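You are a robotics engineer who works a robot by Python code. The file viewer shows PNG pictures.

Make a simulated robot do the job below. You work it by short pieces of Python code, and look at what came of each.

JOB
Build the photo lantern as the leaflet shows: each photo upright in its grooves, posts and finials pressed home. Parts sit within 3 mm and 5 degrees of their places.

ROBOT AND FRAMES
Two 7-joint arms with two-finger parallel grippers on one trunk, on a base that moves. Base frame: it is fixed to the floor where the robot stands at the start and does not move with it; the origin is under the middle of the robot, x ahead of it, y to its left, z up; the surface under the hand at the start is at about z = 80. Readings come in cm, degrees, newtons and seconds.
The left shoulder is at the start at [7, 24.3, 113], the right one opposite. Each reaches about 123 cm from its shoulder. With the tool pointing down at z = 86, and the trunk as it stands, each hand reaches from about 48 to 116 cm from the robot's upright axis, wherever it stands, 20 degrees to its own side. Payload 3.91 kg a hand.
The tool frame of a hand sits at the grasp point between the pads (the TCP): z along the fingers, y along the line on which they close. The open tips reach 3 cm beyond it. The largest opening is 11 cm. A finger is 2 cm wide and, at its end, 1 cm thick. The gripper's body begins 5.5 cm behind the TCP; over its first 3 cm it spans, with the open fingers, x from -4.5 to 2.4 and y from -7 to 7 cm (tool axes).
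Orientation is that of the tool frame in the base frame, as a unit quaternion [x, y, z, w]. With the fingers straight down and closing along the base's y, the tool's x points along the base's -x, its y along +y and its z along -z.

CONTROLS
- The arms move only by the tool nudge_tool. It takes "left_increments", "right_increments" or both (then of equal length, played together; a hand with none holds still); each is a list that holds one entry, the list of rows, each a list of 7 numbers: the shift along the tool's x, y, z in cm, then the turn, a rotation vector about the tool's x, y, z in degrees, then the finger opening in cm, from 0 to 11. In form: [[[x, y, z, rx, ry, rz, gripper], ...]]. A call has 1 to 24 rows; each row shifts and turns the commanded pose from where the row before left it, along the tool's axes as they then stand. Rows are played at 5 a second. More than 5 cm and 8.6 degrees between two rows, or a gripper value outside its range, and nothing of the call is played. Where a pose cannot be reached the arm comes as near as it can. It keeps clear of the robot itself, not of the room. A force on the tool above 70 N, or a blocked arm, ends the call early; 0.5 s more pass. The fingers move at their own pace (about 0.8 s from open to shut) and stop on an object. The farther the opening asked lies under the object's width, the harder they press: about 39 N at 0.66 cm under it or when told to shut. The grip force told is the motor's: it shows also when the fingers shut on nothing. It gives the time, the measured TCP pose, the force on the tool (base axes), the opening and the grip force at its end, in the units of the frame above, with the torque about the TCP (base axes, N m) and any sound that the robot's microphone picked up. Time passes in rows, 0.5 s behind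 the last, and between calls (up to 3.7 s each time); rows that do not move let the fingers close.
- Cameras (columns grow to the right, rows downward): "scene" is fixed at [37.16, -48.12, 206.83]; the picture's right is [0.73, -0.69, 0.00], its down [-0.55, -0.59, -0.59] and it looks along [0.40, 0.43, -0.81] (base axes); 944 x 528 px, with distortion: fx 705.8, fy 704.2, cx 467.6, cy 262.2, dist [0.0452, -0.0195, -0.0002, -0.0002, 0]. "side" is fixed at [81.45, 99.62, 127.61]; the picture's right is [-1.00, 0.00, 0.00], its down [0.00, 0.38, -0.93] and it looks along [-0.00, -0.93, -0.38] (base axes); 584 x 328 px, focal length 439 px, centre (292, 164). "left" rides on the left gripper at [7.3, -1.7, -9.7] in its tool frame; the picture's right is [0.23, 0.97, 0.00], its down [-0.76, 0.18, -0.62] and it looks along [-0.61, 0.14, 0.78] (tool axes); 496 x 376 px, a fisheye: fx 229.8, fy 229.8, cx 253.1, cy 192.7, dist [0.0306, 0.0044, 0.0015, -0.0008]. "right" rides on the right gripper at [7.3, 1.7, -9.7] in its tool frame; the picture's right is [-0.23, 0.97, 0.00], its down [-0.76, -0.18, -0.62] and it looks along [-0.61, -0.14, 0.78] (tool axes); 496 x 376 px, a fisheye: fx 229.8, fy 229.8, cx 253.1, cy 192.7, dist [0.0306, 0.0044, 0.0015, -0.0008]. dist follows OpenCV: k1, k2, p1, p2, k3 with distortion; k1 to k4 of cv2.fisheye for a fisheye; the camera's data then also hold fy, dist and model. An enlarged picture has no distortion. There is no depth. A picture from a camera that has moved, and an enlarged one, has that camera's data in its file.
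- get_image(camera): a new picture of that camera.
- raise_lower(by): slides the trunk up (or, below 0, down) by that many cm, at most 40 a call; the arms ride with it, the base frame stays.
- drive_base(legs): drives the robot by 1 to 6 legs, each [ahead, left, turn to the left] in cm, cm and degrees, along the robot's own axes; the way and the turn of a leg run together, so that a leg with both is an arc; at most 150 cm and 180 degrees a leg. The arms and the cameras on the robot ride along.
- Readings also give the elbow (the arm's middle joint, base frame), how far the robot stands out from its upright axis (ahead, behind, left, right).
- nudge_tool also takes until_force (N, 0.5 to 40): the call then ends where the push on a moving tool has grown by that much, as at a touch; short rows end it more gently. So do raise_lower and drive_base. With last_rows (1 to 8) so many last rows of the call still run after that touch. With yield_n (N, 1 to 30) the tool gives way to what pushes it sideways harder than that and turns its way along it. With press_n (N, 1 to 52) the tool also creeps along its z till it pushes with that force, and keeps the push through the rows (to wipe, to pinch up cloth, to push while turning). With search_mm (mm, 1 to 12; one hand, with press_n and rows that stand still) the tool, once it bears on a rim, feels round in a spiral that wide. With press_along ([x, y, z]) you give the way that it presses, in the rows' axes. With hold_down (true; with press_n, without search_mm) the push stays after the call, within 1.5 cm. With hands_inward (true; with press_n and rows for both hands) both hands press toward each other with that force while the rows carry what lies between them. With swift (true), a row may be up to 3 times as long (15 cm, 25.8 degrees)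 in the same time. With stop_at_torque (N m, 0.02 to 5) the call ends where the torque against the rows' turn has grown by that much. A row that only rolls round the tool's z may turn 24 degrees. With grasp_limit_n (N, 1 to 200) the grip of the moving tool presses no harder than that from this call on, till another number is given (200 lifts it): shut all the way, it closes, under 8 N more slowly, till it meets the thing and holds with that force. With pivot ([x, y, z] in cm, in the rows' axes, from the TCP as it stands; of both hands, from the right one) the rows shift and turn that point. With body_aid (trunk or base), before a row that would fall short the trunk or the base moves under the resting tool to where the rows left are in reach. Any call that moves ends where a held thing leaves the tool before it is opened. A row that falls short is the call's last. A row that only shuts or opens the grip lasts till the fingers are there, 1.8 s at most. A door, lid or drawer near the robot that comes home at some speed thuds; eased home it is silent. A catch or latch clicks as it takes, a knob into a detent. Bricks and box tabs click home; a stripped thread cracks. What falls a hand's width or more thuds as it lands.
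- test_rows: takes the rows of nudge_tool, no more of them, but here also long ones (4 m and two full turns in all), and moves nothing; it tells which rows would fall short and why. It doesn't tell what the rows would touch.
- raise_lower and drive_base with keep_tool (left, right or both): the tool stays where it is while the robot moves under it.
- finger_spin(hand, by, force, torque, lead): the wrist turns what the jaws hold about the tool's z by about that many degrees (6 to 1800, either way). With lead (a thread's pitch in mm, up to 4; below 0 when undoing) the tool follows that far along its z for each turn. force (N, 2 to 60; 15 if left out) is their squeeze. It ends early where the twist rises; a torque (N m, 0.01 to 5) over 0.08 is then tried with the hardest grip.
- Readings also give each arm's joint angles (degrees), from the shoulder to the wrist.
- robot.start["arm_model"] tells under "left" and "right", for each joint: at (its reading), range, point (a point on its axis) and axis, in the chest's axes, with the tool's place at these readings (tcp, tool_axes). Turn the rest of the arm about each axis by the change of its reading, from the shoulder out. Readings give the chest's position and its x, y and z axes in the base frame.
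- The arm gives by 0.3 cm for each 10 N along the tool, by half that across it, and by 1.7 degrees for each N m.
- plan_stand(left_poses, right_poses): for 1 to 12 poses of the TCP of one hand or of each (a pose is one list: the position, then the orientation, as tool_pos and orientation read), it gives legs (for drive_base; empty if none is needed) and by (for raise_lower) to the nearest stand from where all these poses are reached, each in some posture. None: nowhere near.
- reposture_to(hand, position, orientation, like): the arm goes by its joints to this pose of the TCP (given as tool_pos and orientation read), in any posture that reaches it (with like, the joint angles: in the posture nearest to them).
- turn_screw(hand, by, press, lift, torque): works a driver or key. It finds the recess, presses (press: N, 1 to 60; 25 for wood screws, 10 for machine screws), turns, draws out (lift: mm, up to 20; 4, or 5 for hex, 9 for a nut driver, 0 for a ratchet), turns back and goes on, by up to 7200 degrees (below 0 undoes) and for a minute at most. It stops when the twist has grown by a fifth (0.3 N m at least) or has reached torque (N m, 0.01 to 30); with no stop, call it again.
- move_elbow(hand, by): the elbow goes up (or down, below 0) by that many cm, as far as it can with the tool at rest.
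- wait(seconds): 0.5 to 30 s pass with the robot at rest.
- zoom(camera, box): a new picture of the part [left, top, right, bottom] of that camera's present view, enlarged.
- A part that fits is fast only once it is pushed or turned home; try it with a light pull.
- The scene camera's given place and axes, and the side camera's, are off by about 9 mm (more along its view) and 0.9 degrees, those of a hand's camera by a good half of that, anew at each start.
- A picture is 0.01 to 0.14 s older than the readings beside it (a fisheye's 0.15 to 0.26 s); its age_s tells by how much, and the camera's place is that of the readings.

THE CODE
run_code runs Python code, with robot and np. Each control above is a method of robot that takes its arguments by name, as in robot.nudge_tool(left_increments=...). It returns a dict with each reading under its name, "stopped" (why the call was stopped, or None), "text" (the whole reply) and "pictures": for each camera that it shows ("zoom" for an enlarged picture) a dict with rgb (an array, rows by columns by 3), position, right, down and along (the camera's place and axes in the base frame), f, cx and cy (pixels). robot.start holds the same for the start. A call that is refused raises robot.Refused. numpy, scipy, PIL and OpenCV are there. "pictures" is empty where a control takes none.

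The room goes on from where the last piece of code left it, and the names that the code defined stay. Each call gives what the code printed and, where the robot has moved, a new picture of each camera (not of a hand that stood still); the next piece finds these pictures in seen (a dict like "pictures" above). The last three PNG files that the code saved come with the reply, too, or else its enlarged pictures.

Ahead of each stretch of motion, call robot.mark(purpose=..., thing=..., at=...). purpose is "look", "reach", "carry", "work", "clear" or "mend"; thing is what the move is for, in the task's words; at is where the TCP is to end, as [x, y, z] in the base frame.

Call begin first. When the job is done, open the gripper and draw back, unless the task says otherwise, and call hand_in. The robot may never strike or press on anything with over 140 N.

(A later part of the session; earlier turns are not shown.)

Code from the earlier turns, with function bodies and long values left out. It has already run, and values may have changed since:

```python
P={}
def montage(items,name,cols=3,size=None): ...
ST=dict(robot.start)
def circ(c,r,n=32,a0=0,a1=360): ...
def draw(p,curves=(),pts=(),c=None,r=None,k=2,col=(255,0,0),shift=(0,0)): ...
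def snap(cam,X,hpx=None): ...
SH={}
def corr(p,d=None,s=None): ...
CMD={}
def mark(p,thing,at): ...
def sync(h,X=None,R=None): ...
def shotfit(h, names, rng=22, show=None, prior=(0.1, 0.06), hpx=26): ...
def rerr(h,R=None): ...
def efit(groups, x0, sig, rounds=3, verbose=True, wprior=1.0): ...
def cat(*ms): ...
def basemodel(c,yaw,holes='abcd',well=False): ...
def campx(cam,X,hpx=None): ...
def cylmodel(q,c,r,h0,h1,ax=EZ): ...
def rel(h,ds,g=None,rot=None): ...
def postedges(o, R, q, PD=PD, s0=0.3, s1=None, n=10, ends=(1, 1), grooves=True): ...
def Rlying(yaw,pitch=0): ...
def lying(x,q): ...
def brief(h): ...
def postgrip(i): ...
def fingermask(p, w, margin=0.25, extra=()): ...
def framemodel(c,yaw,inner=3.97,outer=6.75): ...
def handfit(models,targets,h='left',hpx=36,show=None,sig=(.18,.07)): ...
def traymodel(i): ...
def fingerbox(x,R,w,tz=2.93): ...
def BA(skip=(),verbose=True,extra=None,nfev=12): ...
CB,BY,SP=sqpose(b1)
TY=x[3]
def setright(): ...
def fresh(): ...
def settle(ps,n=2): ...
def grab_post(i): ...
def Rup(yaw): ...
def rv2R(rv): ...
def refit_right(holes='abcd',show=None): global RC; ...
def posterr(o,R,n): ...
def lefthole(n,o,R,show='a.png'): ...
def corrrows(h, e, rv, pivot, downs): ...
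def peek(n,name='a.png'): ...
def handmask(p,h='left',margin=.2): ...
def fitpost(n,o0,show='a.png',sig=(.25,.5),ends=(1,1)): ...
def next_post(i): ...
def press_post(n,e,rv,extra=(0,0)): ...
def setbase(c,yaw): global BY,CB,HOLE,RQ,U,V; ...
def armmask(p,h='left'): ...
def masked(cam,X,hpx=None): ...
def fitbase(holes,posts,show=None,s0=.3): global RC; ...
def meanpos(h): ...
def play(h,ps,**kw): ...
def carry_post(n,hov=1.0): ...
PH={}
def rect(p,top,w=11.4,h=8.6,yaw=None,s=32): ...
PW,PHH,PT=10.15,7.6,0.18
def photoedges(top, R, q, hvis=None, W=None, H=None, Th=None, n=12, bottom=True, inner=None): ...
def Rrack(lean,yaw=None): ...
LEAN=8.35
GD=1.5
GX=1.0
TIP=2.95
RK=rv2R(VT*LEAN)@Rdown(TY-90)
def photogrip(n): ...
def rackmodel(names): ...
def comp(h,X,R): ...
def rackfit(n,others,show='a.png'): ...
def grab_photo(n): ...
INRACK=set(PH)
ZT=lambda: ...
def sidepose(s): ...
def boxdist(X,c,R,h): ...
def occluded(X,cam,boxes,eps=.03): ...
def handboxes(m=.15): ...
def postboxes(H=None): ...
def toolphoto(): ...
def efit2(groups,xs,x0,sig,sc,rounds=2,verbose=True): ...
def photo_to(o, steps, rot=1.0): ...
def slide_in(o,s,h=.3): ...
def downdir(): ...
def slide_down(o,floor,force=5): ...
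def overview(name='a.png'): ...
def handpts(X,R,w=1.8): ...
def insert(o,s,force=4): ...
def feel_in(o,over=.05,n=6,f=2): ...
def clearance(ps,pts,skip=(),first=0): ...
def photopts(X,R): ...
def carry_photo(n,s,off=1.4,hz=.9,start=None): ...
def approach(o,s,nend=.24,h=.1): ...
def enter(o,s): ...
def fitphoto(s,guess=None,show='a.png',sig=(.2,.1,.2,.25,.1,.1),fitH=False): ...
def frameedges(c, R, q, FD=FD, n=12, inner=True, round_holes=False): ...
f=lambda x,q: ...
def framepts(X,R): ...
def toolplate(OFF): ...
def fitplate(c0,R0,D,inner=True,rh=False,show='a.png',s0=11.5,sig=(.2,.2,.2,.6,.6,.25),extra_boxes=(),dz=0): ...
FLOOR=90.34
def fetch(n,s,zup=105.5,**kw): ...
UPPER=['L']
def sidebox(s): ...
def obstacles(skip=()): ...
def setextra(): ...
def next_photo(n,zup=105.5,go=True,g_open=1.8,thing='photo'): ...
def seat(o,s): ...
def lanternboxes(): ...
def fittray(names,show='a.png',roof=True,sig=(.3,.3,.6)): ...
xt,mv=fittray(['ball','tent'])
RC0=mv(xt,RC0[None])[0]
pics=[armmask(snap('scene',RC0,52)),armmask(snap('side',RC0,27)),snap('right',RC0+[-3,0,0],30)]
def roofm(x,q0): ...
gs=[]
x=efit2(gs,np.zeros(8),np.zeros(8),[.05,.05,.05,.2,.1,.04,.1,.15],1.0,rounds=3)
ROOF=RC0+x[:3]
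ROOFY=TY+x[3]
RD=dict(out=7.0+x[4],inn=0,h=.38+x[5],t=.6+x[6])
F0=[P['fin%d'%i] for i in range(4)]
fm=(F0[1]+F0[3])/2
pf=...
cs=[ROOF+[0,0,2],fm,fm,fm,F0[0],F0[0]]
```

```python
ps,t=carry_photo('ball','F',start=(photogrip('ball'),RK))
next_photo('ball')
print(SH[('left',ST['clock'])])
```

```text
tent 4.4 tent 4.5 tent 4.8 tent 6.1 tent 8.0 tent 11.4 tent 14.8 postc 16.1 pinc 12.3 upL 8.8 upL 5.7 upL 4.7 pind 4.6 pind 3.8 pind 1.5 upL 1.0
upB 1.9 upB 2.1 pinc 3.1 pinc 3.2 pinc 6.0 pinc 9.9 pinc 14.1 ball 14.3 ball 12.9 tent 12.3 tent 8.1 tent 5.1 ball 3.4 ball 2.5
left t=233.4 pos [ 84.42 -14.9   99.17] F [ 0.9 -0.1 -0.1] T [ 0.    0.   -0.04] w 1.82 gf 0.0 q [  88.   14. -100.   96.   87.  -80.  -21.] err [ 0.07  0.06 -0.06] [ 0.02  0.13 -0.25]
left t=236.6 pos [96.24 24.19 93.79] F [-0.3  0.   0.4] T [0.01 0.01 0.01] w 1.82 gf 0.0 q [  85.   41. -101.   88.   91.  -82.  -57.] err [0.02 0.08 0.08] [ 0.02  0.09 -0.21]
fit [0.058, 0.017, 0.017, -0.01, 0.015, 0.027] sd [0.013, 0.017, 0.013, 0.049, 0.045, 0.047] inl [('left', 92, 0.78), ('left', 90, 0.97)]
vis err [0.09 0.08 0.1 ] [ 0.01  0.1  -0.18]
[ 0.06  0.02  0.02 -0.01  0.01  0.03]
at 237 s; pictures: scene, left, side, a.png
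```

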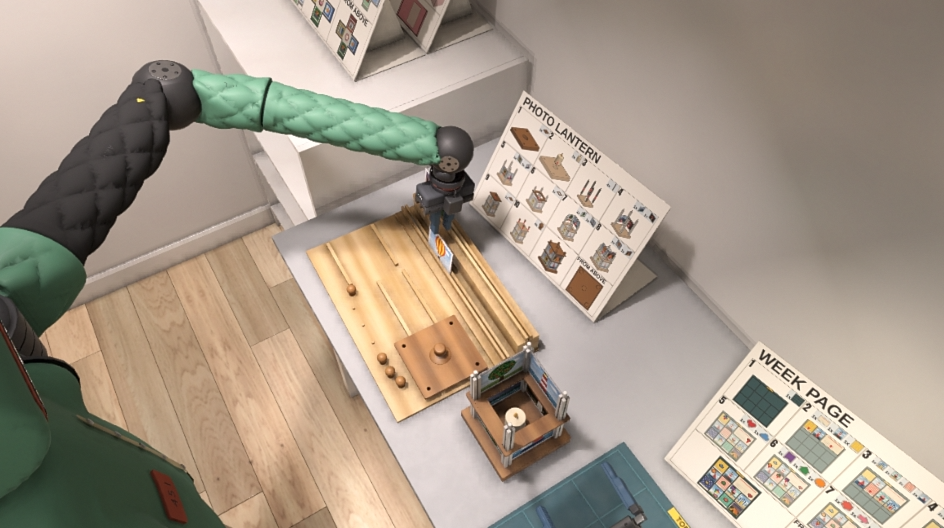

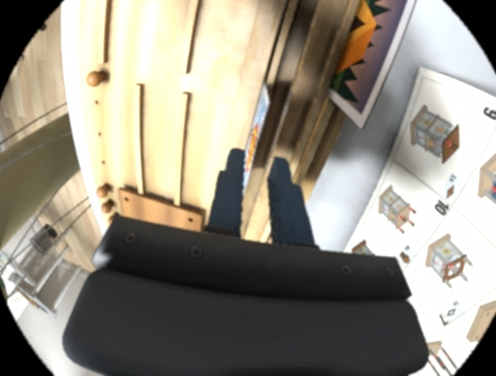

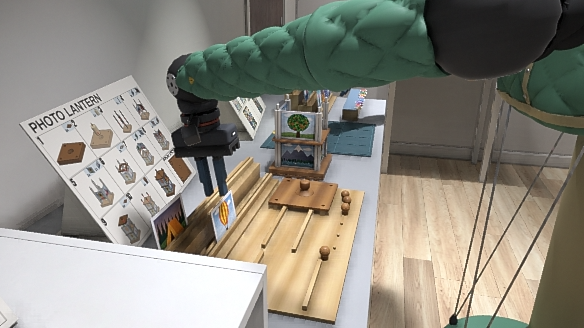

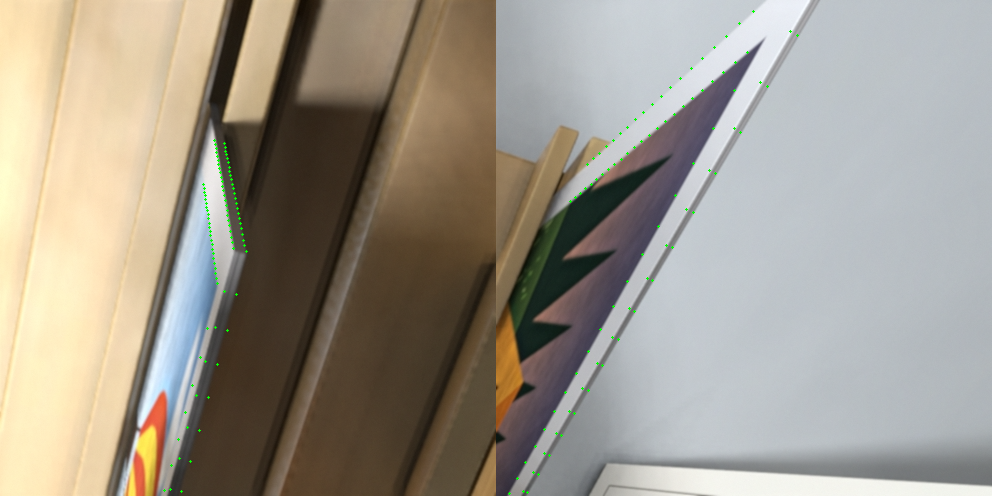

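```python
def fetch2(n,s):
    fitbase('','abcd',s0=9.5);setextra()
    grab_photo(n)
    CMD['left']=(photogrip(n),CMD['left'][1])
    ps,t=carry_photo(n,s)
    m,nr,Rt=sidepose(s);end=m+GX*Rt[:,0];end[2]=FLOOR+PHH+TIP-GD
    mark('carry','photo',end)
    play('left',settle(ps));INRACK.discard(n)
    return fitphoto(s)
o=fetch2('ball','F')
```

```text
fit [0.024, 0.018, 0.102, 0.015, 0.014, -0.006, 0.001, -0.007, 0.001] sd [0.007, 0.007, 0.031, 0.016, 0.017, 0.018, 0.027, 0.026, 0.025] inl [('scene', 343, 0.82), ('side', 368, 0.69), ('right', 239, 0.75), ('right', 402, 0.81)]
[ 78.9  -15.01  82.21] -13.074599165375504
left t=238.8 pos [95.64 24.21 90.62] F [ 1.5 -0.9  0.4] T [-0.03 -0.07 -0.02] w 0.03 gf 38.6 q [  82.   41. -101.   88.   89.  -80.  -57.] err [-0.04  0.04  0.09] [ 0.02  0.18 -0.4 ]
tent 4.4 tent 4.5 tent 4.8 tent 6.1 tent 8.0 tent 11.3 tent 14.8 postc 16.1 pinc 12.3 upL 8.8 upL 5.7 upL 4.7 pind 4.6 pind 3.8 pind 1.5 upL 1.0
left t=242.9 pos [ 75.22 -13.21 107.79] F [-0.7 -0.6  0. ] T [-0.02  0.04  0.  ] w 0.03 gf 38.3 q [ 93.  18. -96. 110.  90. -84. -10.] err [-0.   -0.08 -0.16] [ 0.28  0.17 -0.13]
fit [-0.02, -0.06, -0.02, 0.04, -0.15, 0.08, 0.01, -0.01, -0.02, 0.0, -0.0, -0.0, 0.06, -0.15, -0.04, 0.01, 0.01, 0.01, -0.01, -0.0, 0.0, -0.01, 0.0, -0.0] inl [('left', 132, 0.74), ('scene', 320, 0.96), ('side', 362, 0.71), ('right', 233, 0.79), ('right', 256, 0.75), ('right', 175, 0.9)]
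PHOTO along -0.048 normal -1.437 above 0.742 | roll 0.20 lean -0.07 yaw 0.01 | H 7.600 gap 10.882
at 243 s; pictures: scene, left, side, a.png
```

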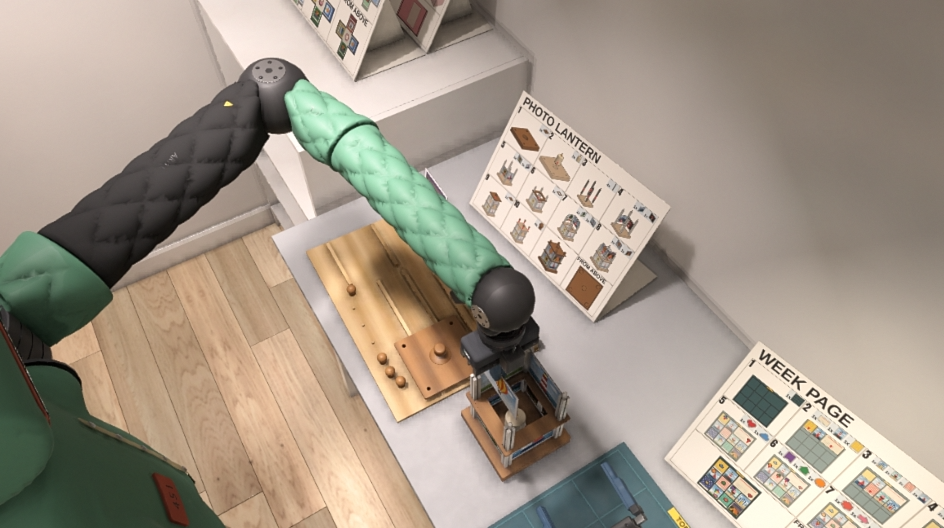

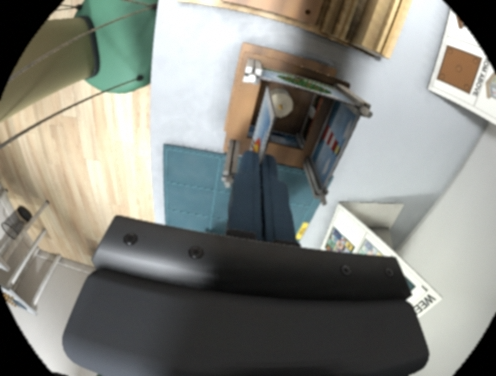

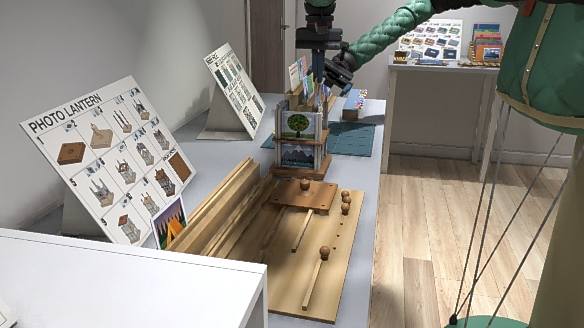

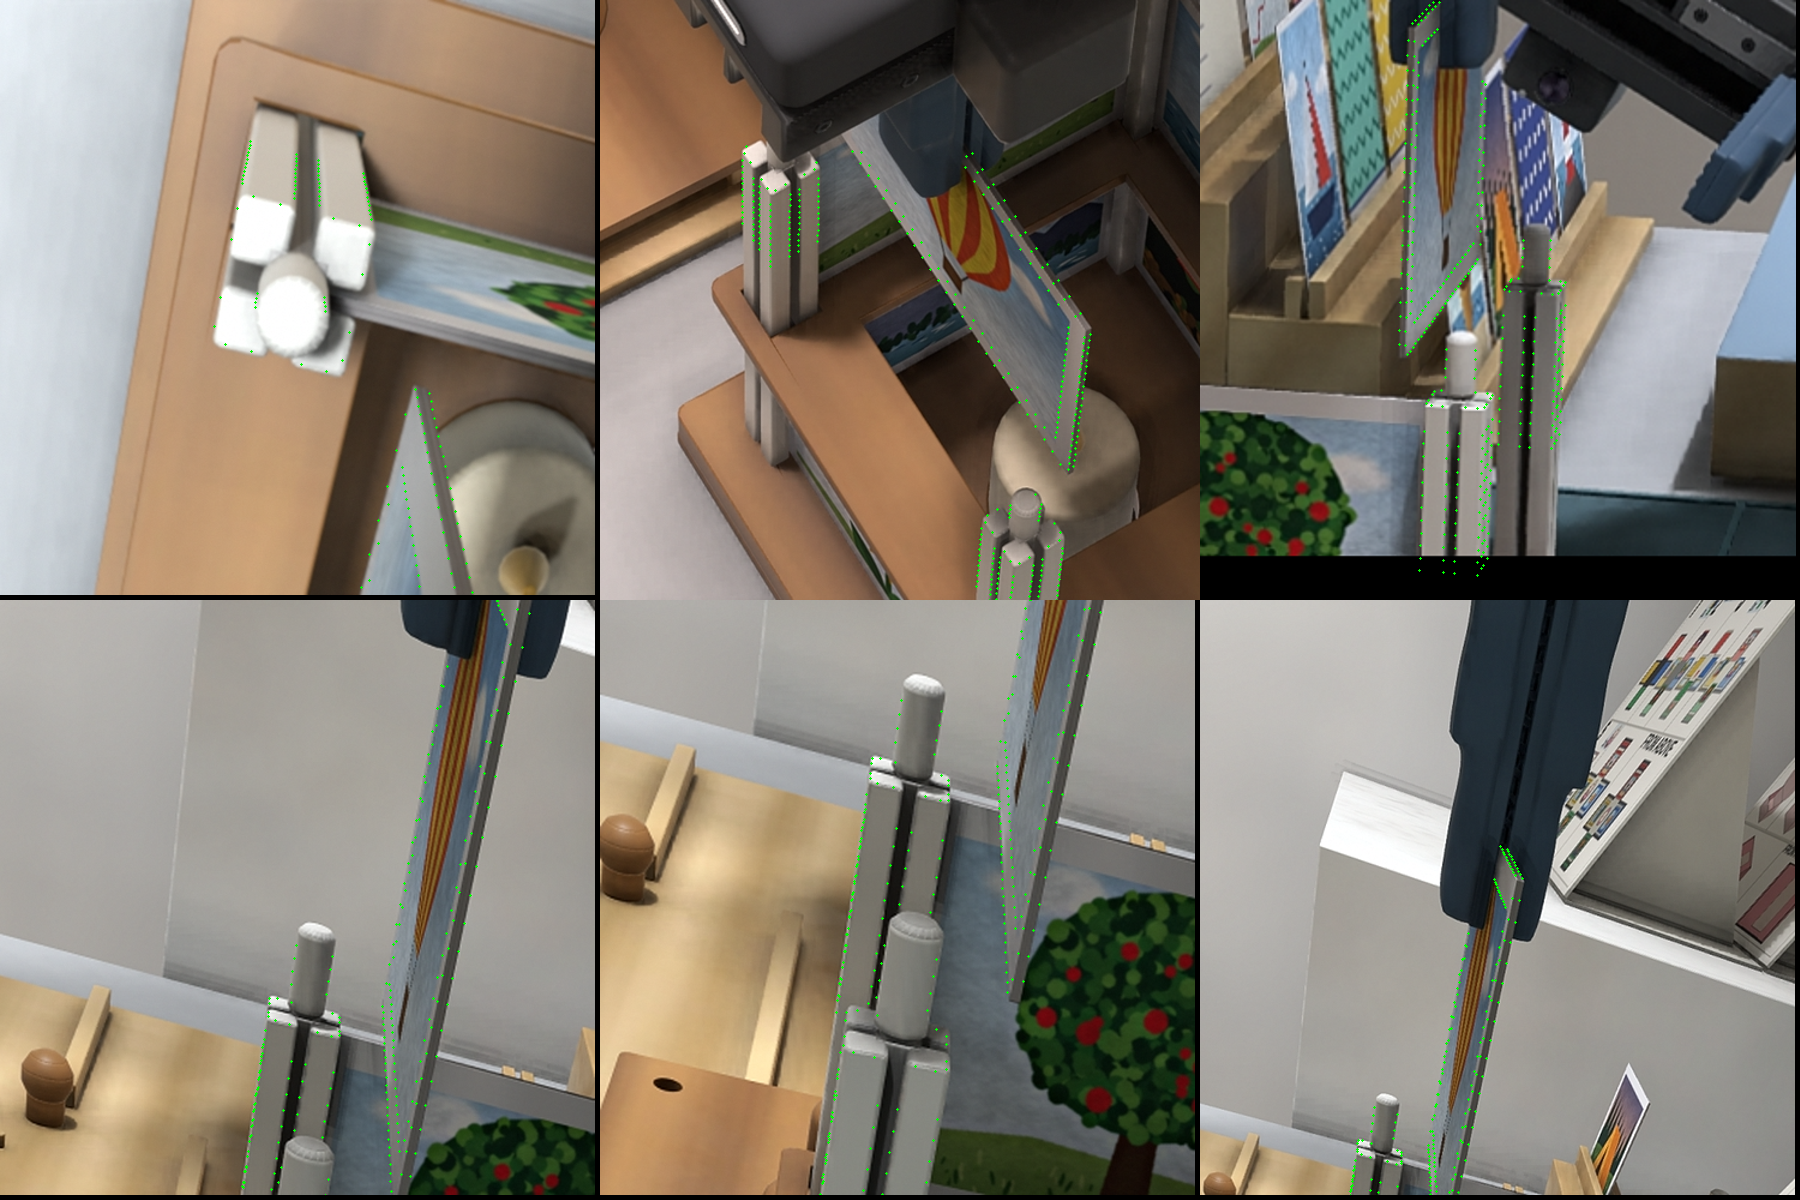

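```python
o=seat(o,'F')
```

```text
left t=244.1 pos [ 73.8  -12.82 107.16] F [ 1.4 -0.5  0.2] T [-0.04 -0.03 -0.05] w 0.03 gf 38.6 q [ 92.  18. -96. 112.  89. -84.  -9.] err [-0.19 -0.05 -0.17] [ 0.18 -0.14 -0.24]
fit [0.08, -0.15, 0.07, 0.03, -0.24, 0.21, -0.01, 0.03, -0.03, 0.01, -0.01, -0.0, 0.16, -0.06, 0.03, 0.01, 0.02, 0.01, -0.01, 0.0, -0.0, -0.01, 0.01, 0.0] inl [('left', 171, 0.69), ('scene', 289, 0.93), ('side', 334, 0.68), ('right', 208, 0.74), ('right', 227, 0.64), ('right', 158, 0.84)]
PHOTO along 0.104 normal -0.286 above 0.174 | roll -0.02 lean 0.41 yaw -0.14 | H 7.598 gap 10.868
left t=246.5 pos [ 73.62 -12.66 106.62] F [-0.6 -0.8  0.6] T [-0.08 -0.09  0.  ] w 0.03 gf 38.7 q [ 92.  18. -97. 113.  89. -83.  -8.] err [-0.09  0.02 -0.72] [ 0.12 -0.17 -0.17]
sank 0.5507056080359121
fit [0.07, -0.05, 0.02, -0.03, -0.2, 0.18, -0.0, 0.01, -0.03, 0.01, -0.0, -0.0, 0.05, -0.03, -0.02, 0.01, 0.01, 0.0, -0.0, 0.0, -0.01, -0.0, 0.01, 0.01] inl [('left', 168, 0.71), ('scene', 261, 0.93), ('side', 326, 0.7), ('right', 216, 0.75), ('right', 223, 0.62), ('right', 147, 0.95)]
PHOTO along 0.035 normal 0.043 above -0.458 | roll -0.03 lean 0.44 yaw 0.03 | H 7.599 gap 10.884
left t=251.1 pos [ 73.61 -12.91  99.4 ] F [ 0.  -0.6  1.2] T [-0.05  0.01 -0.04] w 0.03 gf 38.2 q [  87.   17. -100.  111.   83.  -80.   -9.] err [-0.   -0.13  0.32] [ 0.12  0.01 -0.03]
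  >> ["stopped in row 9 (left hand): the force on the tool changed by as much as was asked; the commanded pose now lies on the row's line, as far along as the tool got"]
went 7.2469748611687805 of 7.221487340273839
at 251 s; pictures: scene, left, side, a.png, b.png
```

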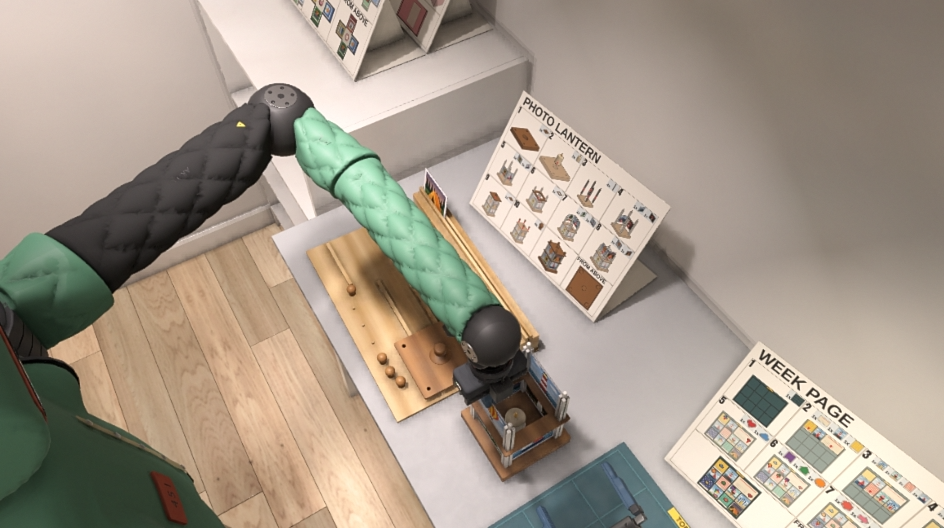

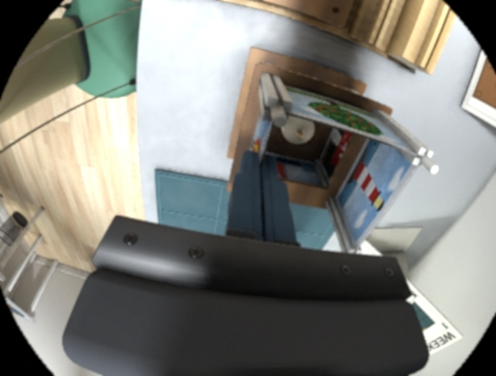

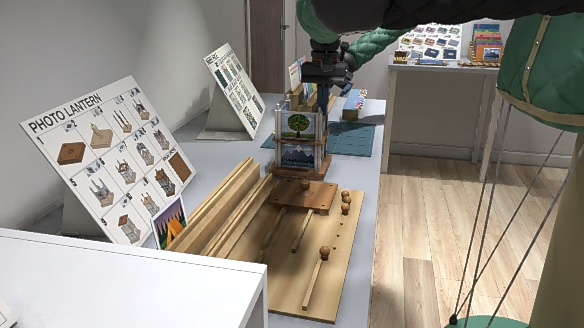

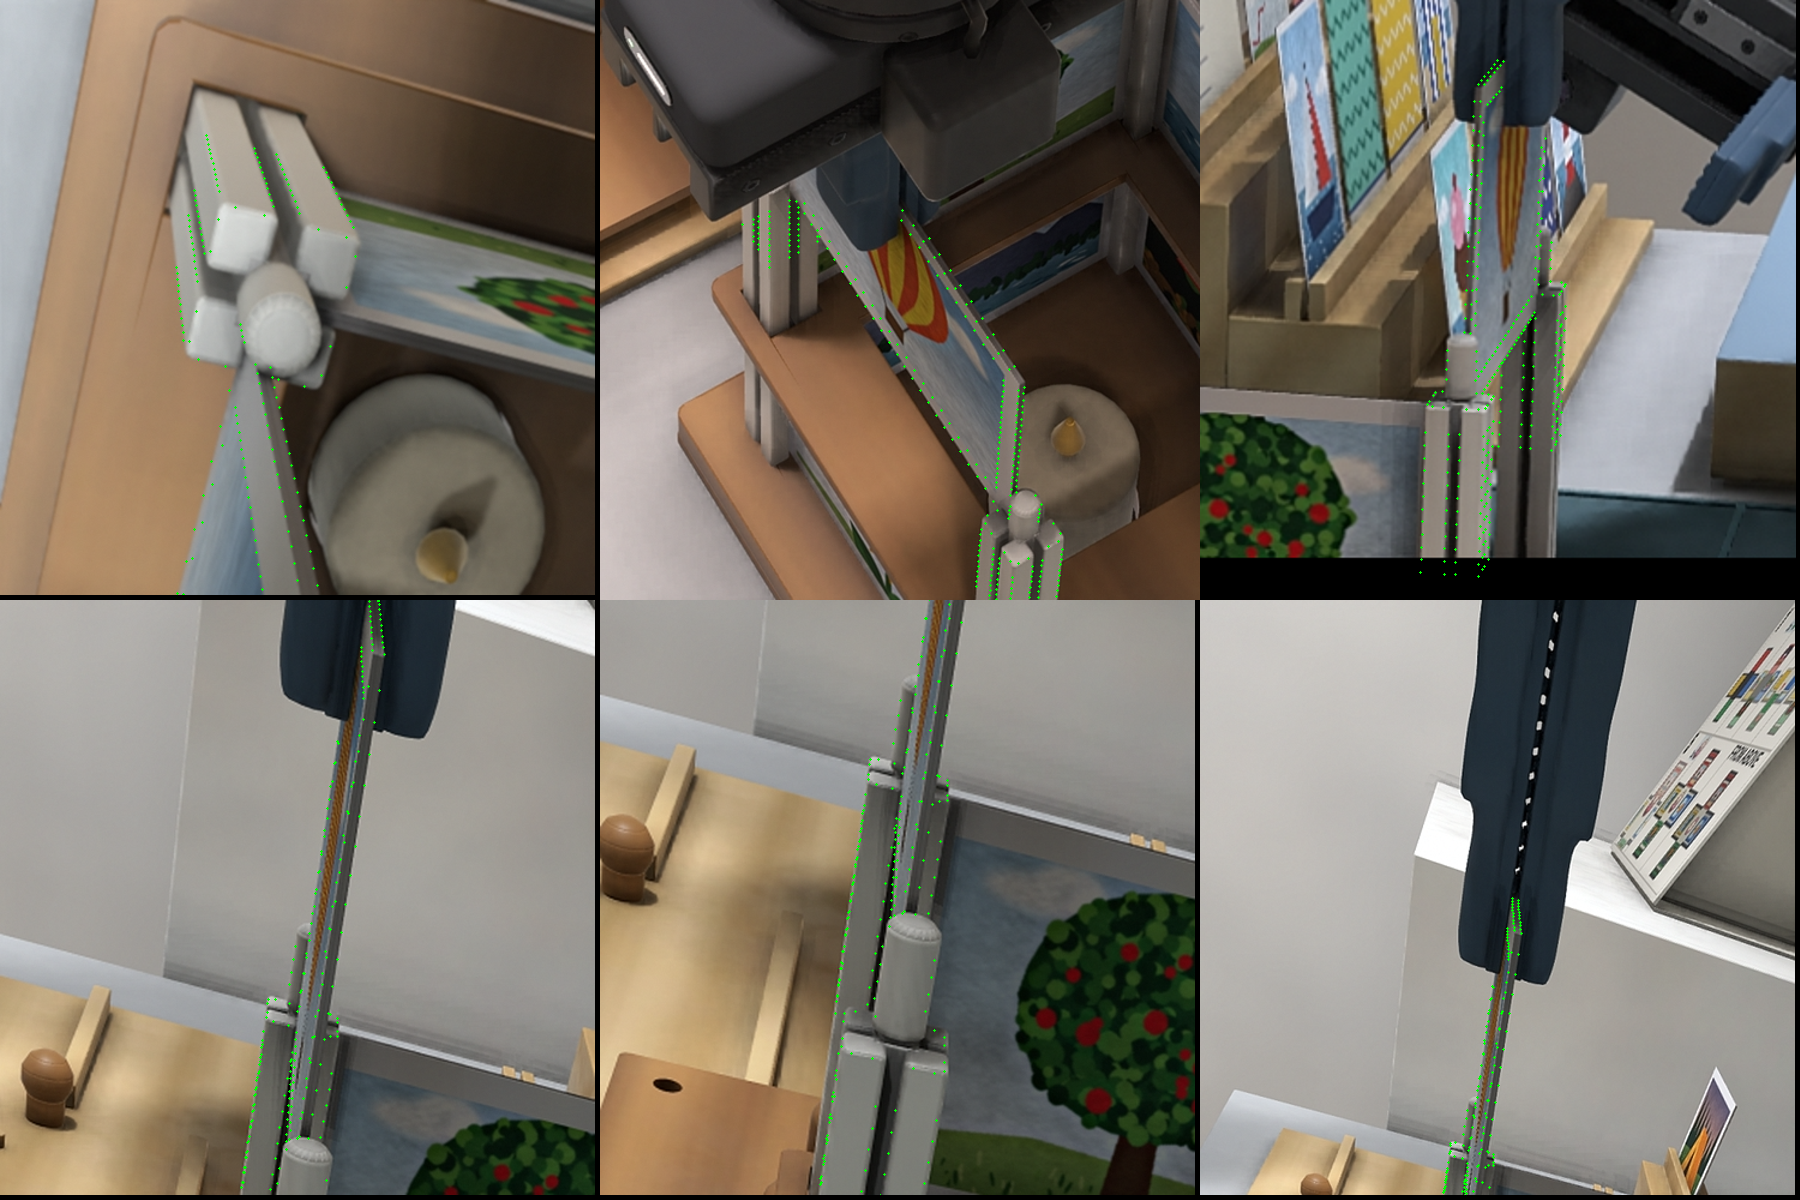

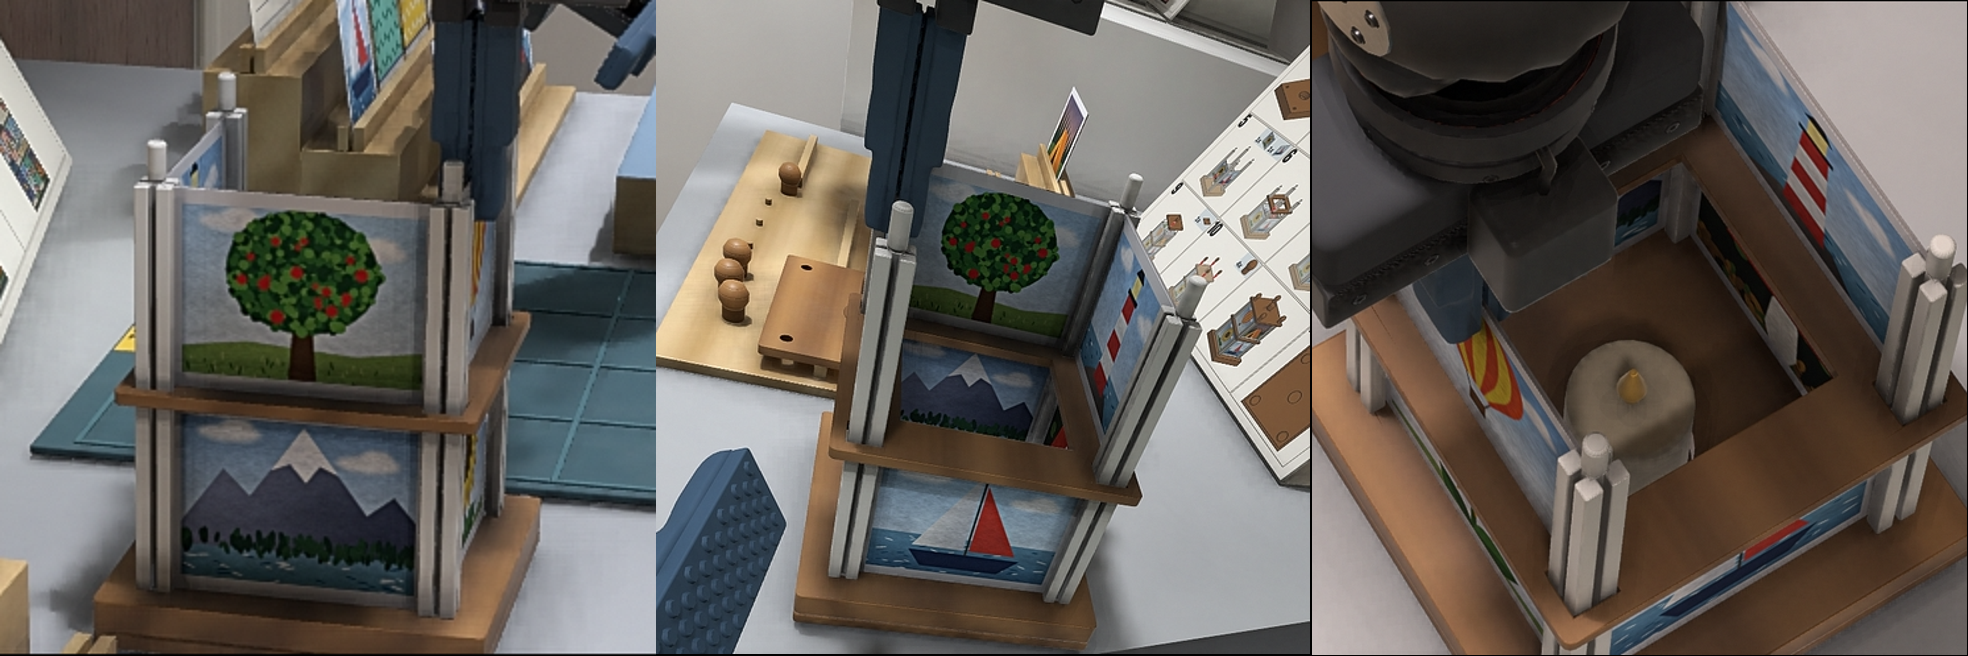

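```python
UPPER.append('F');setextra()
ps,t=carry_photo('tent','R',start=(photogrip('tent'),RK))
next_photo('tent')
print(SH[('left',ST['clock'])])
```

```text
postc 41.5 postc 41.5 postc 40.8 postc 39.5 postc 36.3 postc 32.3 postc 28.2 postc 24.3 postc 21.1 postc 18.5 postc 16.2 postc 14.1 pinc 12.1 pinc 10.2 pinc 8.4 pinc 6.5 pinc 4.5 pinc 3.2 pinc 3.2 pinb 4.3 pinb 1.5 upF 1.0
upF 1.7 upF 2.0 pind 2.8 pind 2.9 pind 4.8 pind 8.5 pinc 12.1 postc 15.7 postc 19.5 tent 15.9 tent 12.5 tent 9.7 tent 8.3 tent 8.0 tent 5.9 tent 3.4 tent 2.5
left t=251.7 pos [ 73.61 -12.89  99.34] F [ 0.1 -0.2  0.8] T [-0.04 -0.03 -0.02] w 1.79 gf 0.1 q [  87.   17. -100.  111.   83.  -80.   -9.] err [-0.02  0.04 -0.03] [ 0.24  0.09 -0.12]
left t=255.5 pos [103.62  33.73  97.84] F [-0.1  0.5  0.7] T [0.03 0.   0.01] w 1.79 gf 0.1 q [  88.   42. -100.   76.   94.  -86.  -71.] err [-0.17 -0.22  0.13] [ 0.07  0.07 -0.19]
fit [0.058, 0.113, -0.098, -0.004, 0.022, 0.004] sd [0.016, 0.039, 0.142, 0.05, 0.045, 0.05] inl [('left', 90, 0.98)]
vis err [-0.07 -0.11  0.01] [ 0.07  0.09 -0.19]
[ 0.06  0.11 -0.1  -0.    0.02  0.  ]
at 256 s; pictures: scene, left, side, a.png
```

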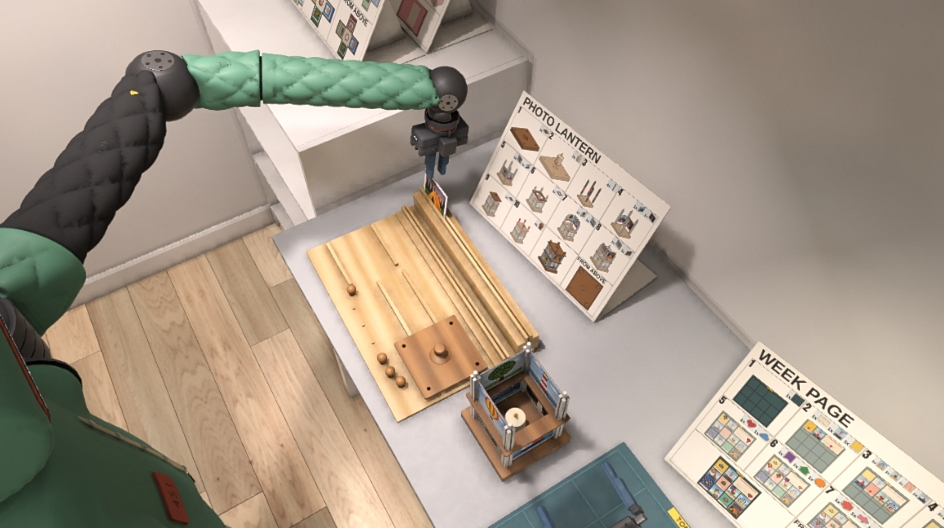

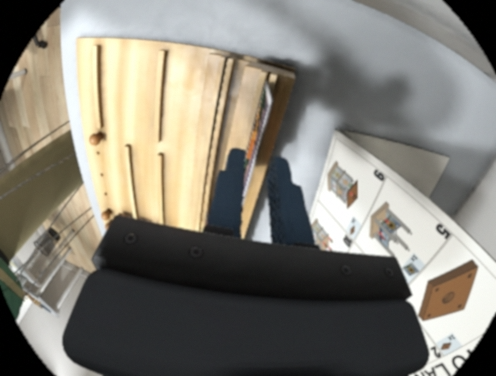

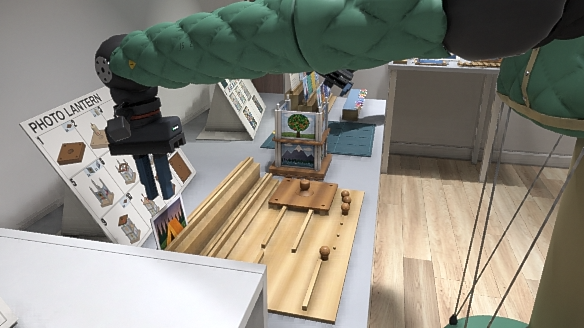

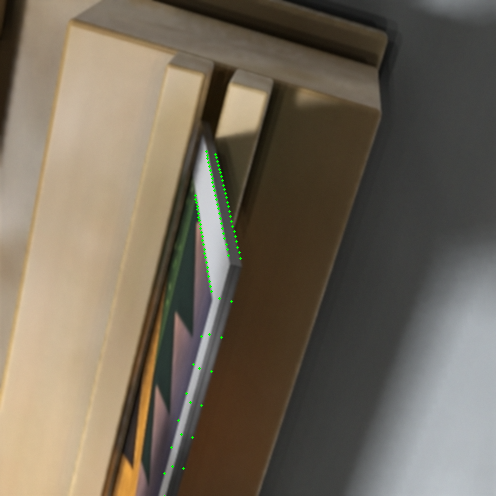

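```python
o=fetch2('tent','R')
```

```text
fit [-0.032, -0.02, 0.261, 0.007, 0.003, 0.006, 0.004, -0.007, 0.007] sd [0.006, 0.007, 0.032, 0.016, 0.017, 0.018, 0.027, 0.026, 0.025] inl [('scene', 343, 0.78), ('side', 430, 0.63), ('right', 240, 0.76), ('right', 401, 0.79)]
[ 78.87 -15.03  82.21] -12.813205425297072
left t=257.6 pos [103.39  34.3   94.67] F [-0.4  0.7  0.8] T [-0.01  0.07 -0.07] w 0.01 gf 38.6 q [  85.   42. -100.   75.   93.  -84.  -71.] err [-0.08  0.06  0.13] [ 0.03  0.15 -0.3 ]
postc 41.5 postc 41.5 postc 40.8 postc 39.5 postc 36.3 postc 32.3 postc 28.1 postc 24.2 postc 21.1 postc 18.5 postc 16.2 postc 14.1 pinc 12.1 pinc 10.2 pinc 8.4 pinc 6.5 pinc 4.5 pinc 3.2 pinc 3.2 pinb 4.3 pinb 1.5 upB 1.0
left t=262.6 pos [ 76.95 -18.4  108.04] F [-0.1 -0.1  0. ] T [-0.03  0.02  0.02] w 0.01 gf 38.2 q [ 96.  12. -99. 104.  93. -80.  79.] err [-0.06  0.22  0.07] [-0.33 -0.21 -0.27]
fit [-0.23, -0.18, -0.11, 0.01, -0.14, 0.05, 0.0, 0.01, 0.0, 0.01, -0.0, 0.01, 0.14, 0.18, -0.04, 0.03, 0.02, 0.0, -0.0, -0.0, -0.0, -0.05, -0.04, 0.01] inl [('left', 123, 0.67), ('scene', 323, 0.97), ('side', 358, 0.89), ('right', 111, 0.71), ('right', 108, 0.91), ('right', 120, 0.97)]
PHOTO along -0.181 normal -1.656 above 0.863 | roll -0.29 lean -0.14 yaw -0.26 | H 7.606 gap 10.853
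at 263 s; pictures: scene, left, side, a.png
```

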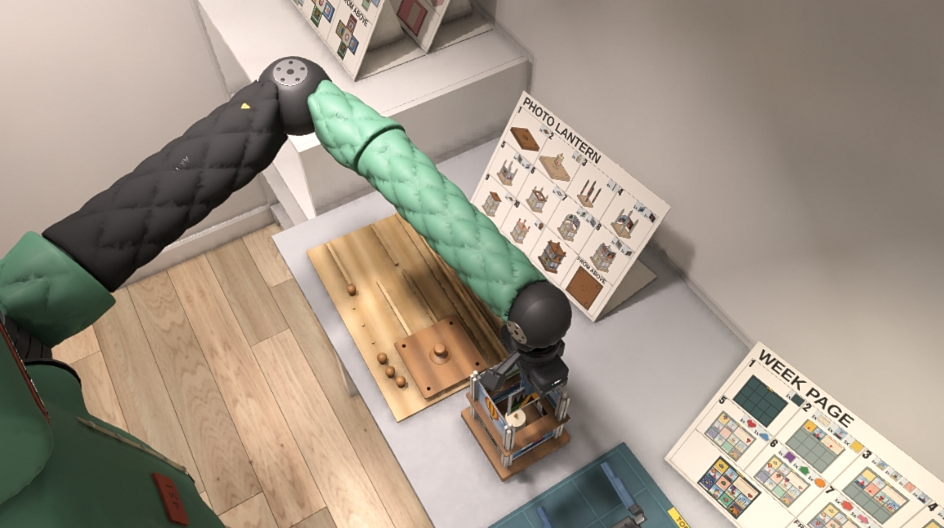

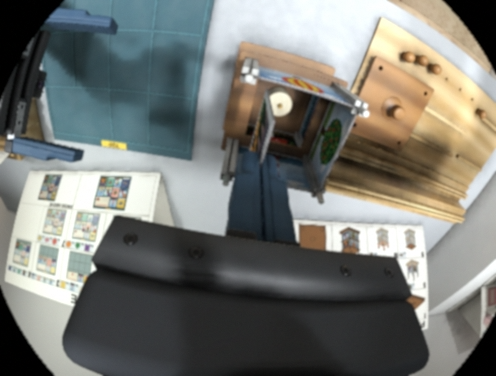

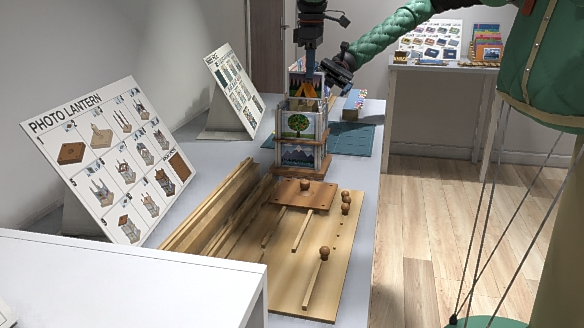

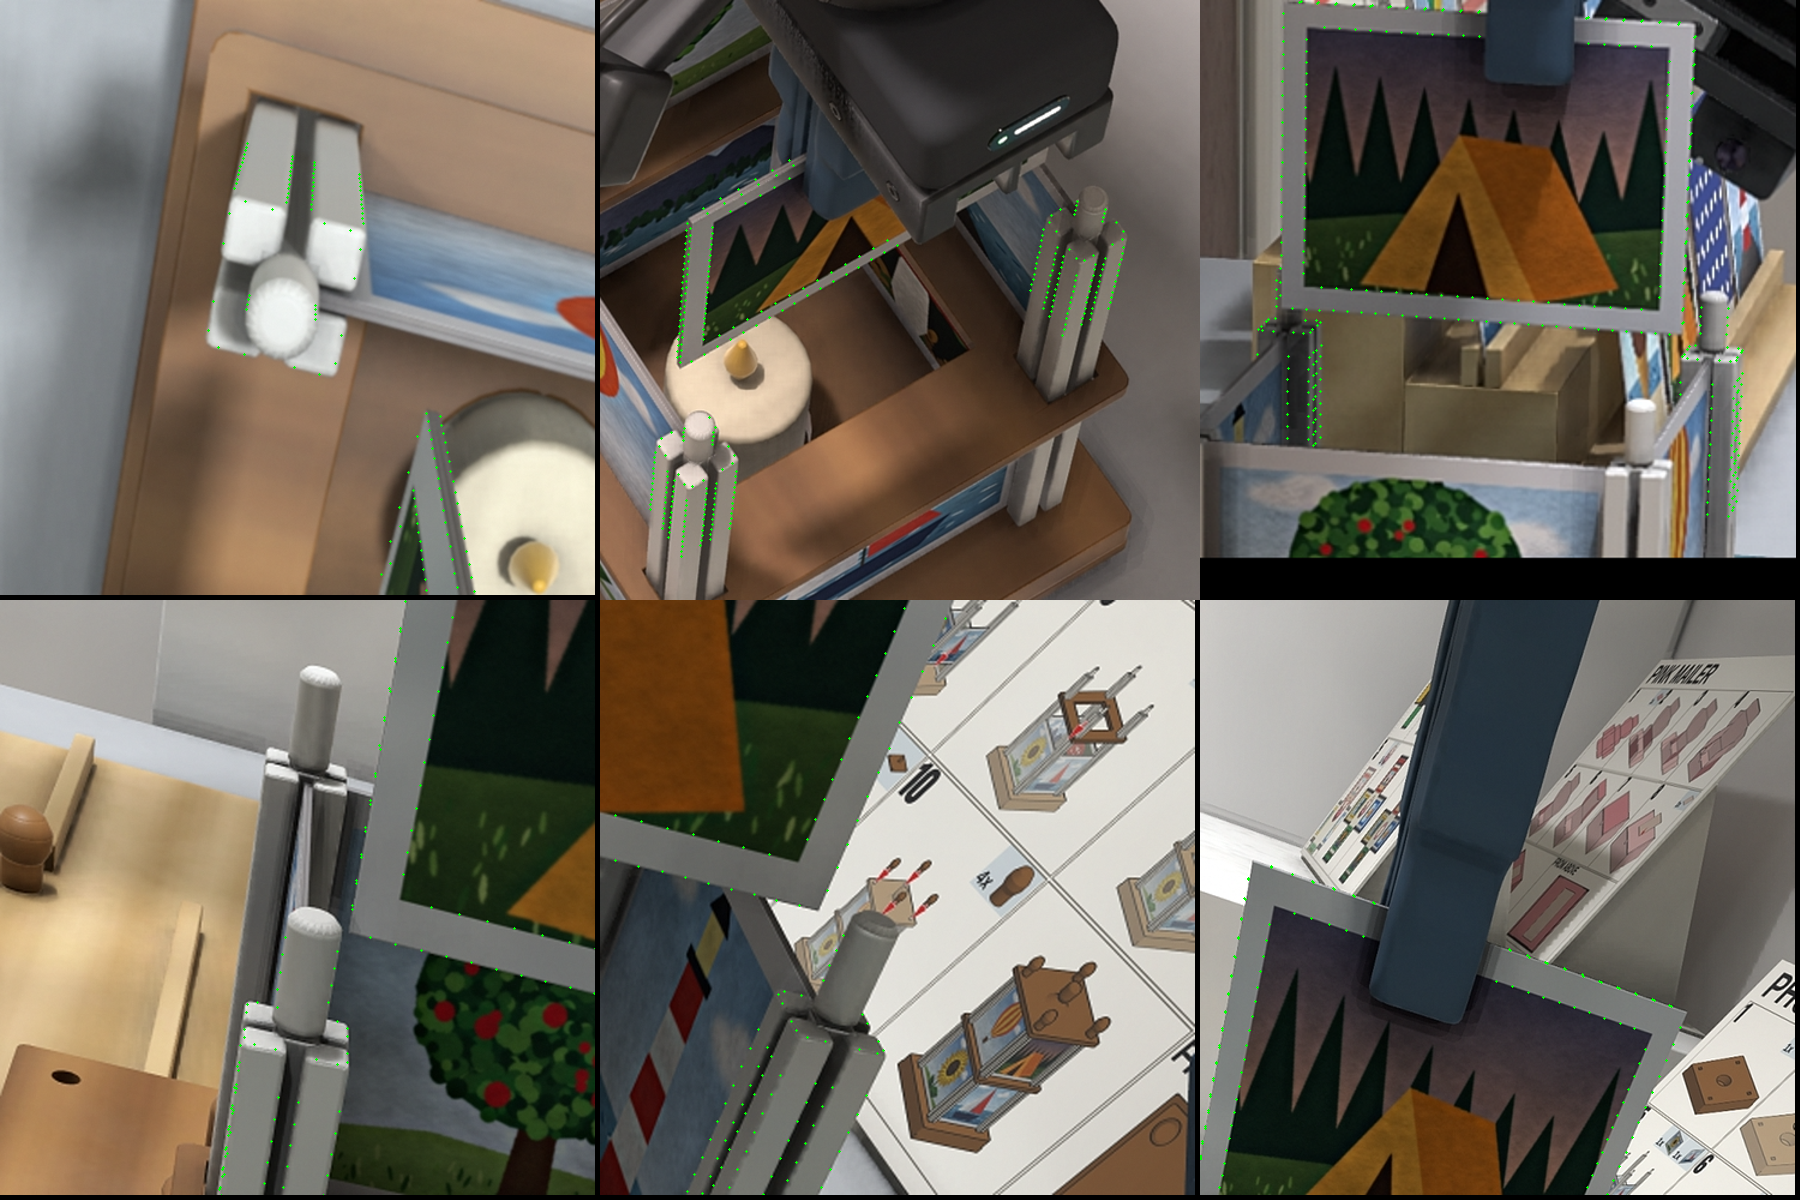

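```python
o=seat(o,'R')
```

```text
left t=263.9 pos [ 76.47 -19.9  107.25] F [-0.5  0.7 -0.6] T [-0.02 -0.01 -0.01] w 0.01 gf 38.2 q [ 95.  10. -99. 103.  93. -81.  80.] err [0.   0.11 0.04] [-0.16 -0.12 -0.01]
fit [-0.08, -0.16, -0.05, -0.06, -0.05, 0.09, 0.02, 0.03, -0.03, -0.01, -0.02, 0.01, -0.05, 0.18, -0.01, 0.05, 0.04, 0.03, -0.04, -0.01, 0.03, -0.02, -0.06, -0.03] inl [('left', 166, 0.74), ('scene', 266, 0.73), ('side', 355, 0.9), ('right', 123, 0.76), ('right', 111, 0.88), ('right', 95, 0.87)]
PHOTO along 0.002 normal -0.162 above 0.155 | roll 0.20 lean 0.06 yaw 0.13 | H 7.605 gap 10.899
left t=265.8 pos [ 76.48 -20.17 106.85] F [-0.3  0.2 -0.5] T [ 0.07 -0.01 -0.03] w 0.01 gf 38.6 q [  95.   10. -100.  103.   92.  -80.   80.] err [ 0.05  0.1  -0.42] [-0.05 -0.02 -0.09]
sank 0.45633084072194663
fit [-0.11, -0.03, 0.03, -0.01, -0.14, 0.12, -0.0, 0.03, -0.04, -0.01, -0.0, 0.0, -0.05, 0.05, -0.01, 0.01, 0.03, 0.02, -0.01, 0.0, -0.01, -0.03, -0.03, -0.01] inl [('left', 165, 0.73), ('scene', 243, 0.94), ('side', 351, 0.86), ('right', 125, 0.79), ('right', 107, 0.88), ('right', 99, 0.89)]
PHOTO along -0.024 normal 0.036 above -0.310 | roll 0.29 lean 0.26 yaw 0.08 | H 7.604 gap 10.888
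left t=270.4 pos [ 76.44 -20.08  99.52] F [ 0.6 -0.6 -0.5] T [-0.03 -0.03 -0.02] w 0.01 gf 39.0 q [  90.    9. -103.  101.   87.  -77.   80.] err [-0.09 -0.    0.43] [-0.19 -0.03 -0.02]
  >> ["stopped in row 9 (left hand): the force on the tool changed by as much as was asked; the commanded pose now lies on the row's line, as far along as the tool got"]
went 7.292949354753773 of 7.37268210156526
at 270 s; pictures: scene, left, side, a.png, b.png
```

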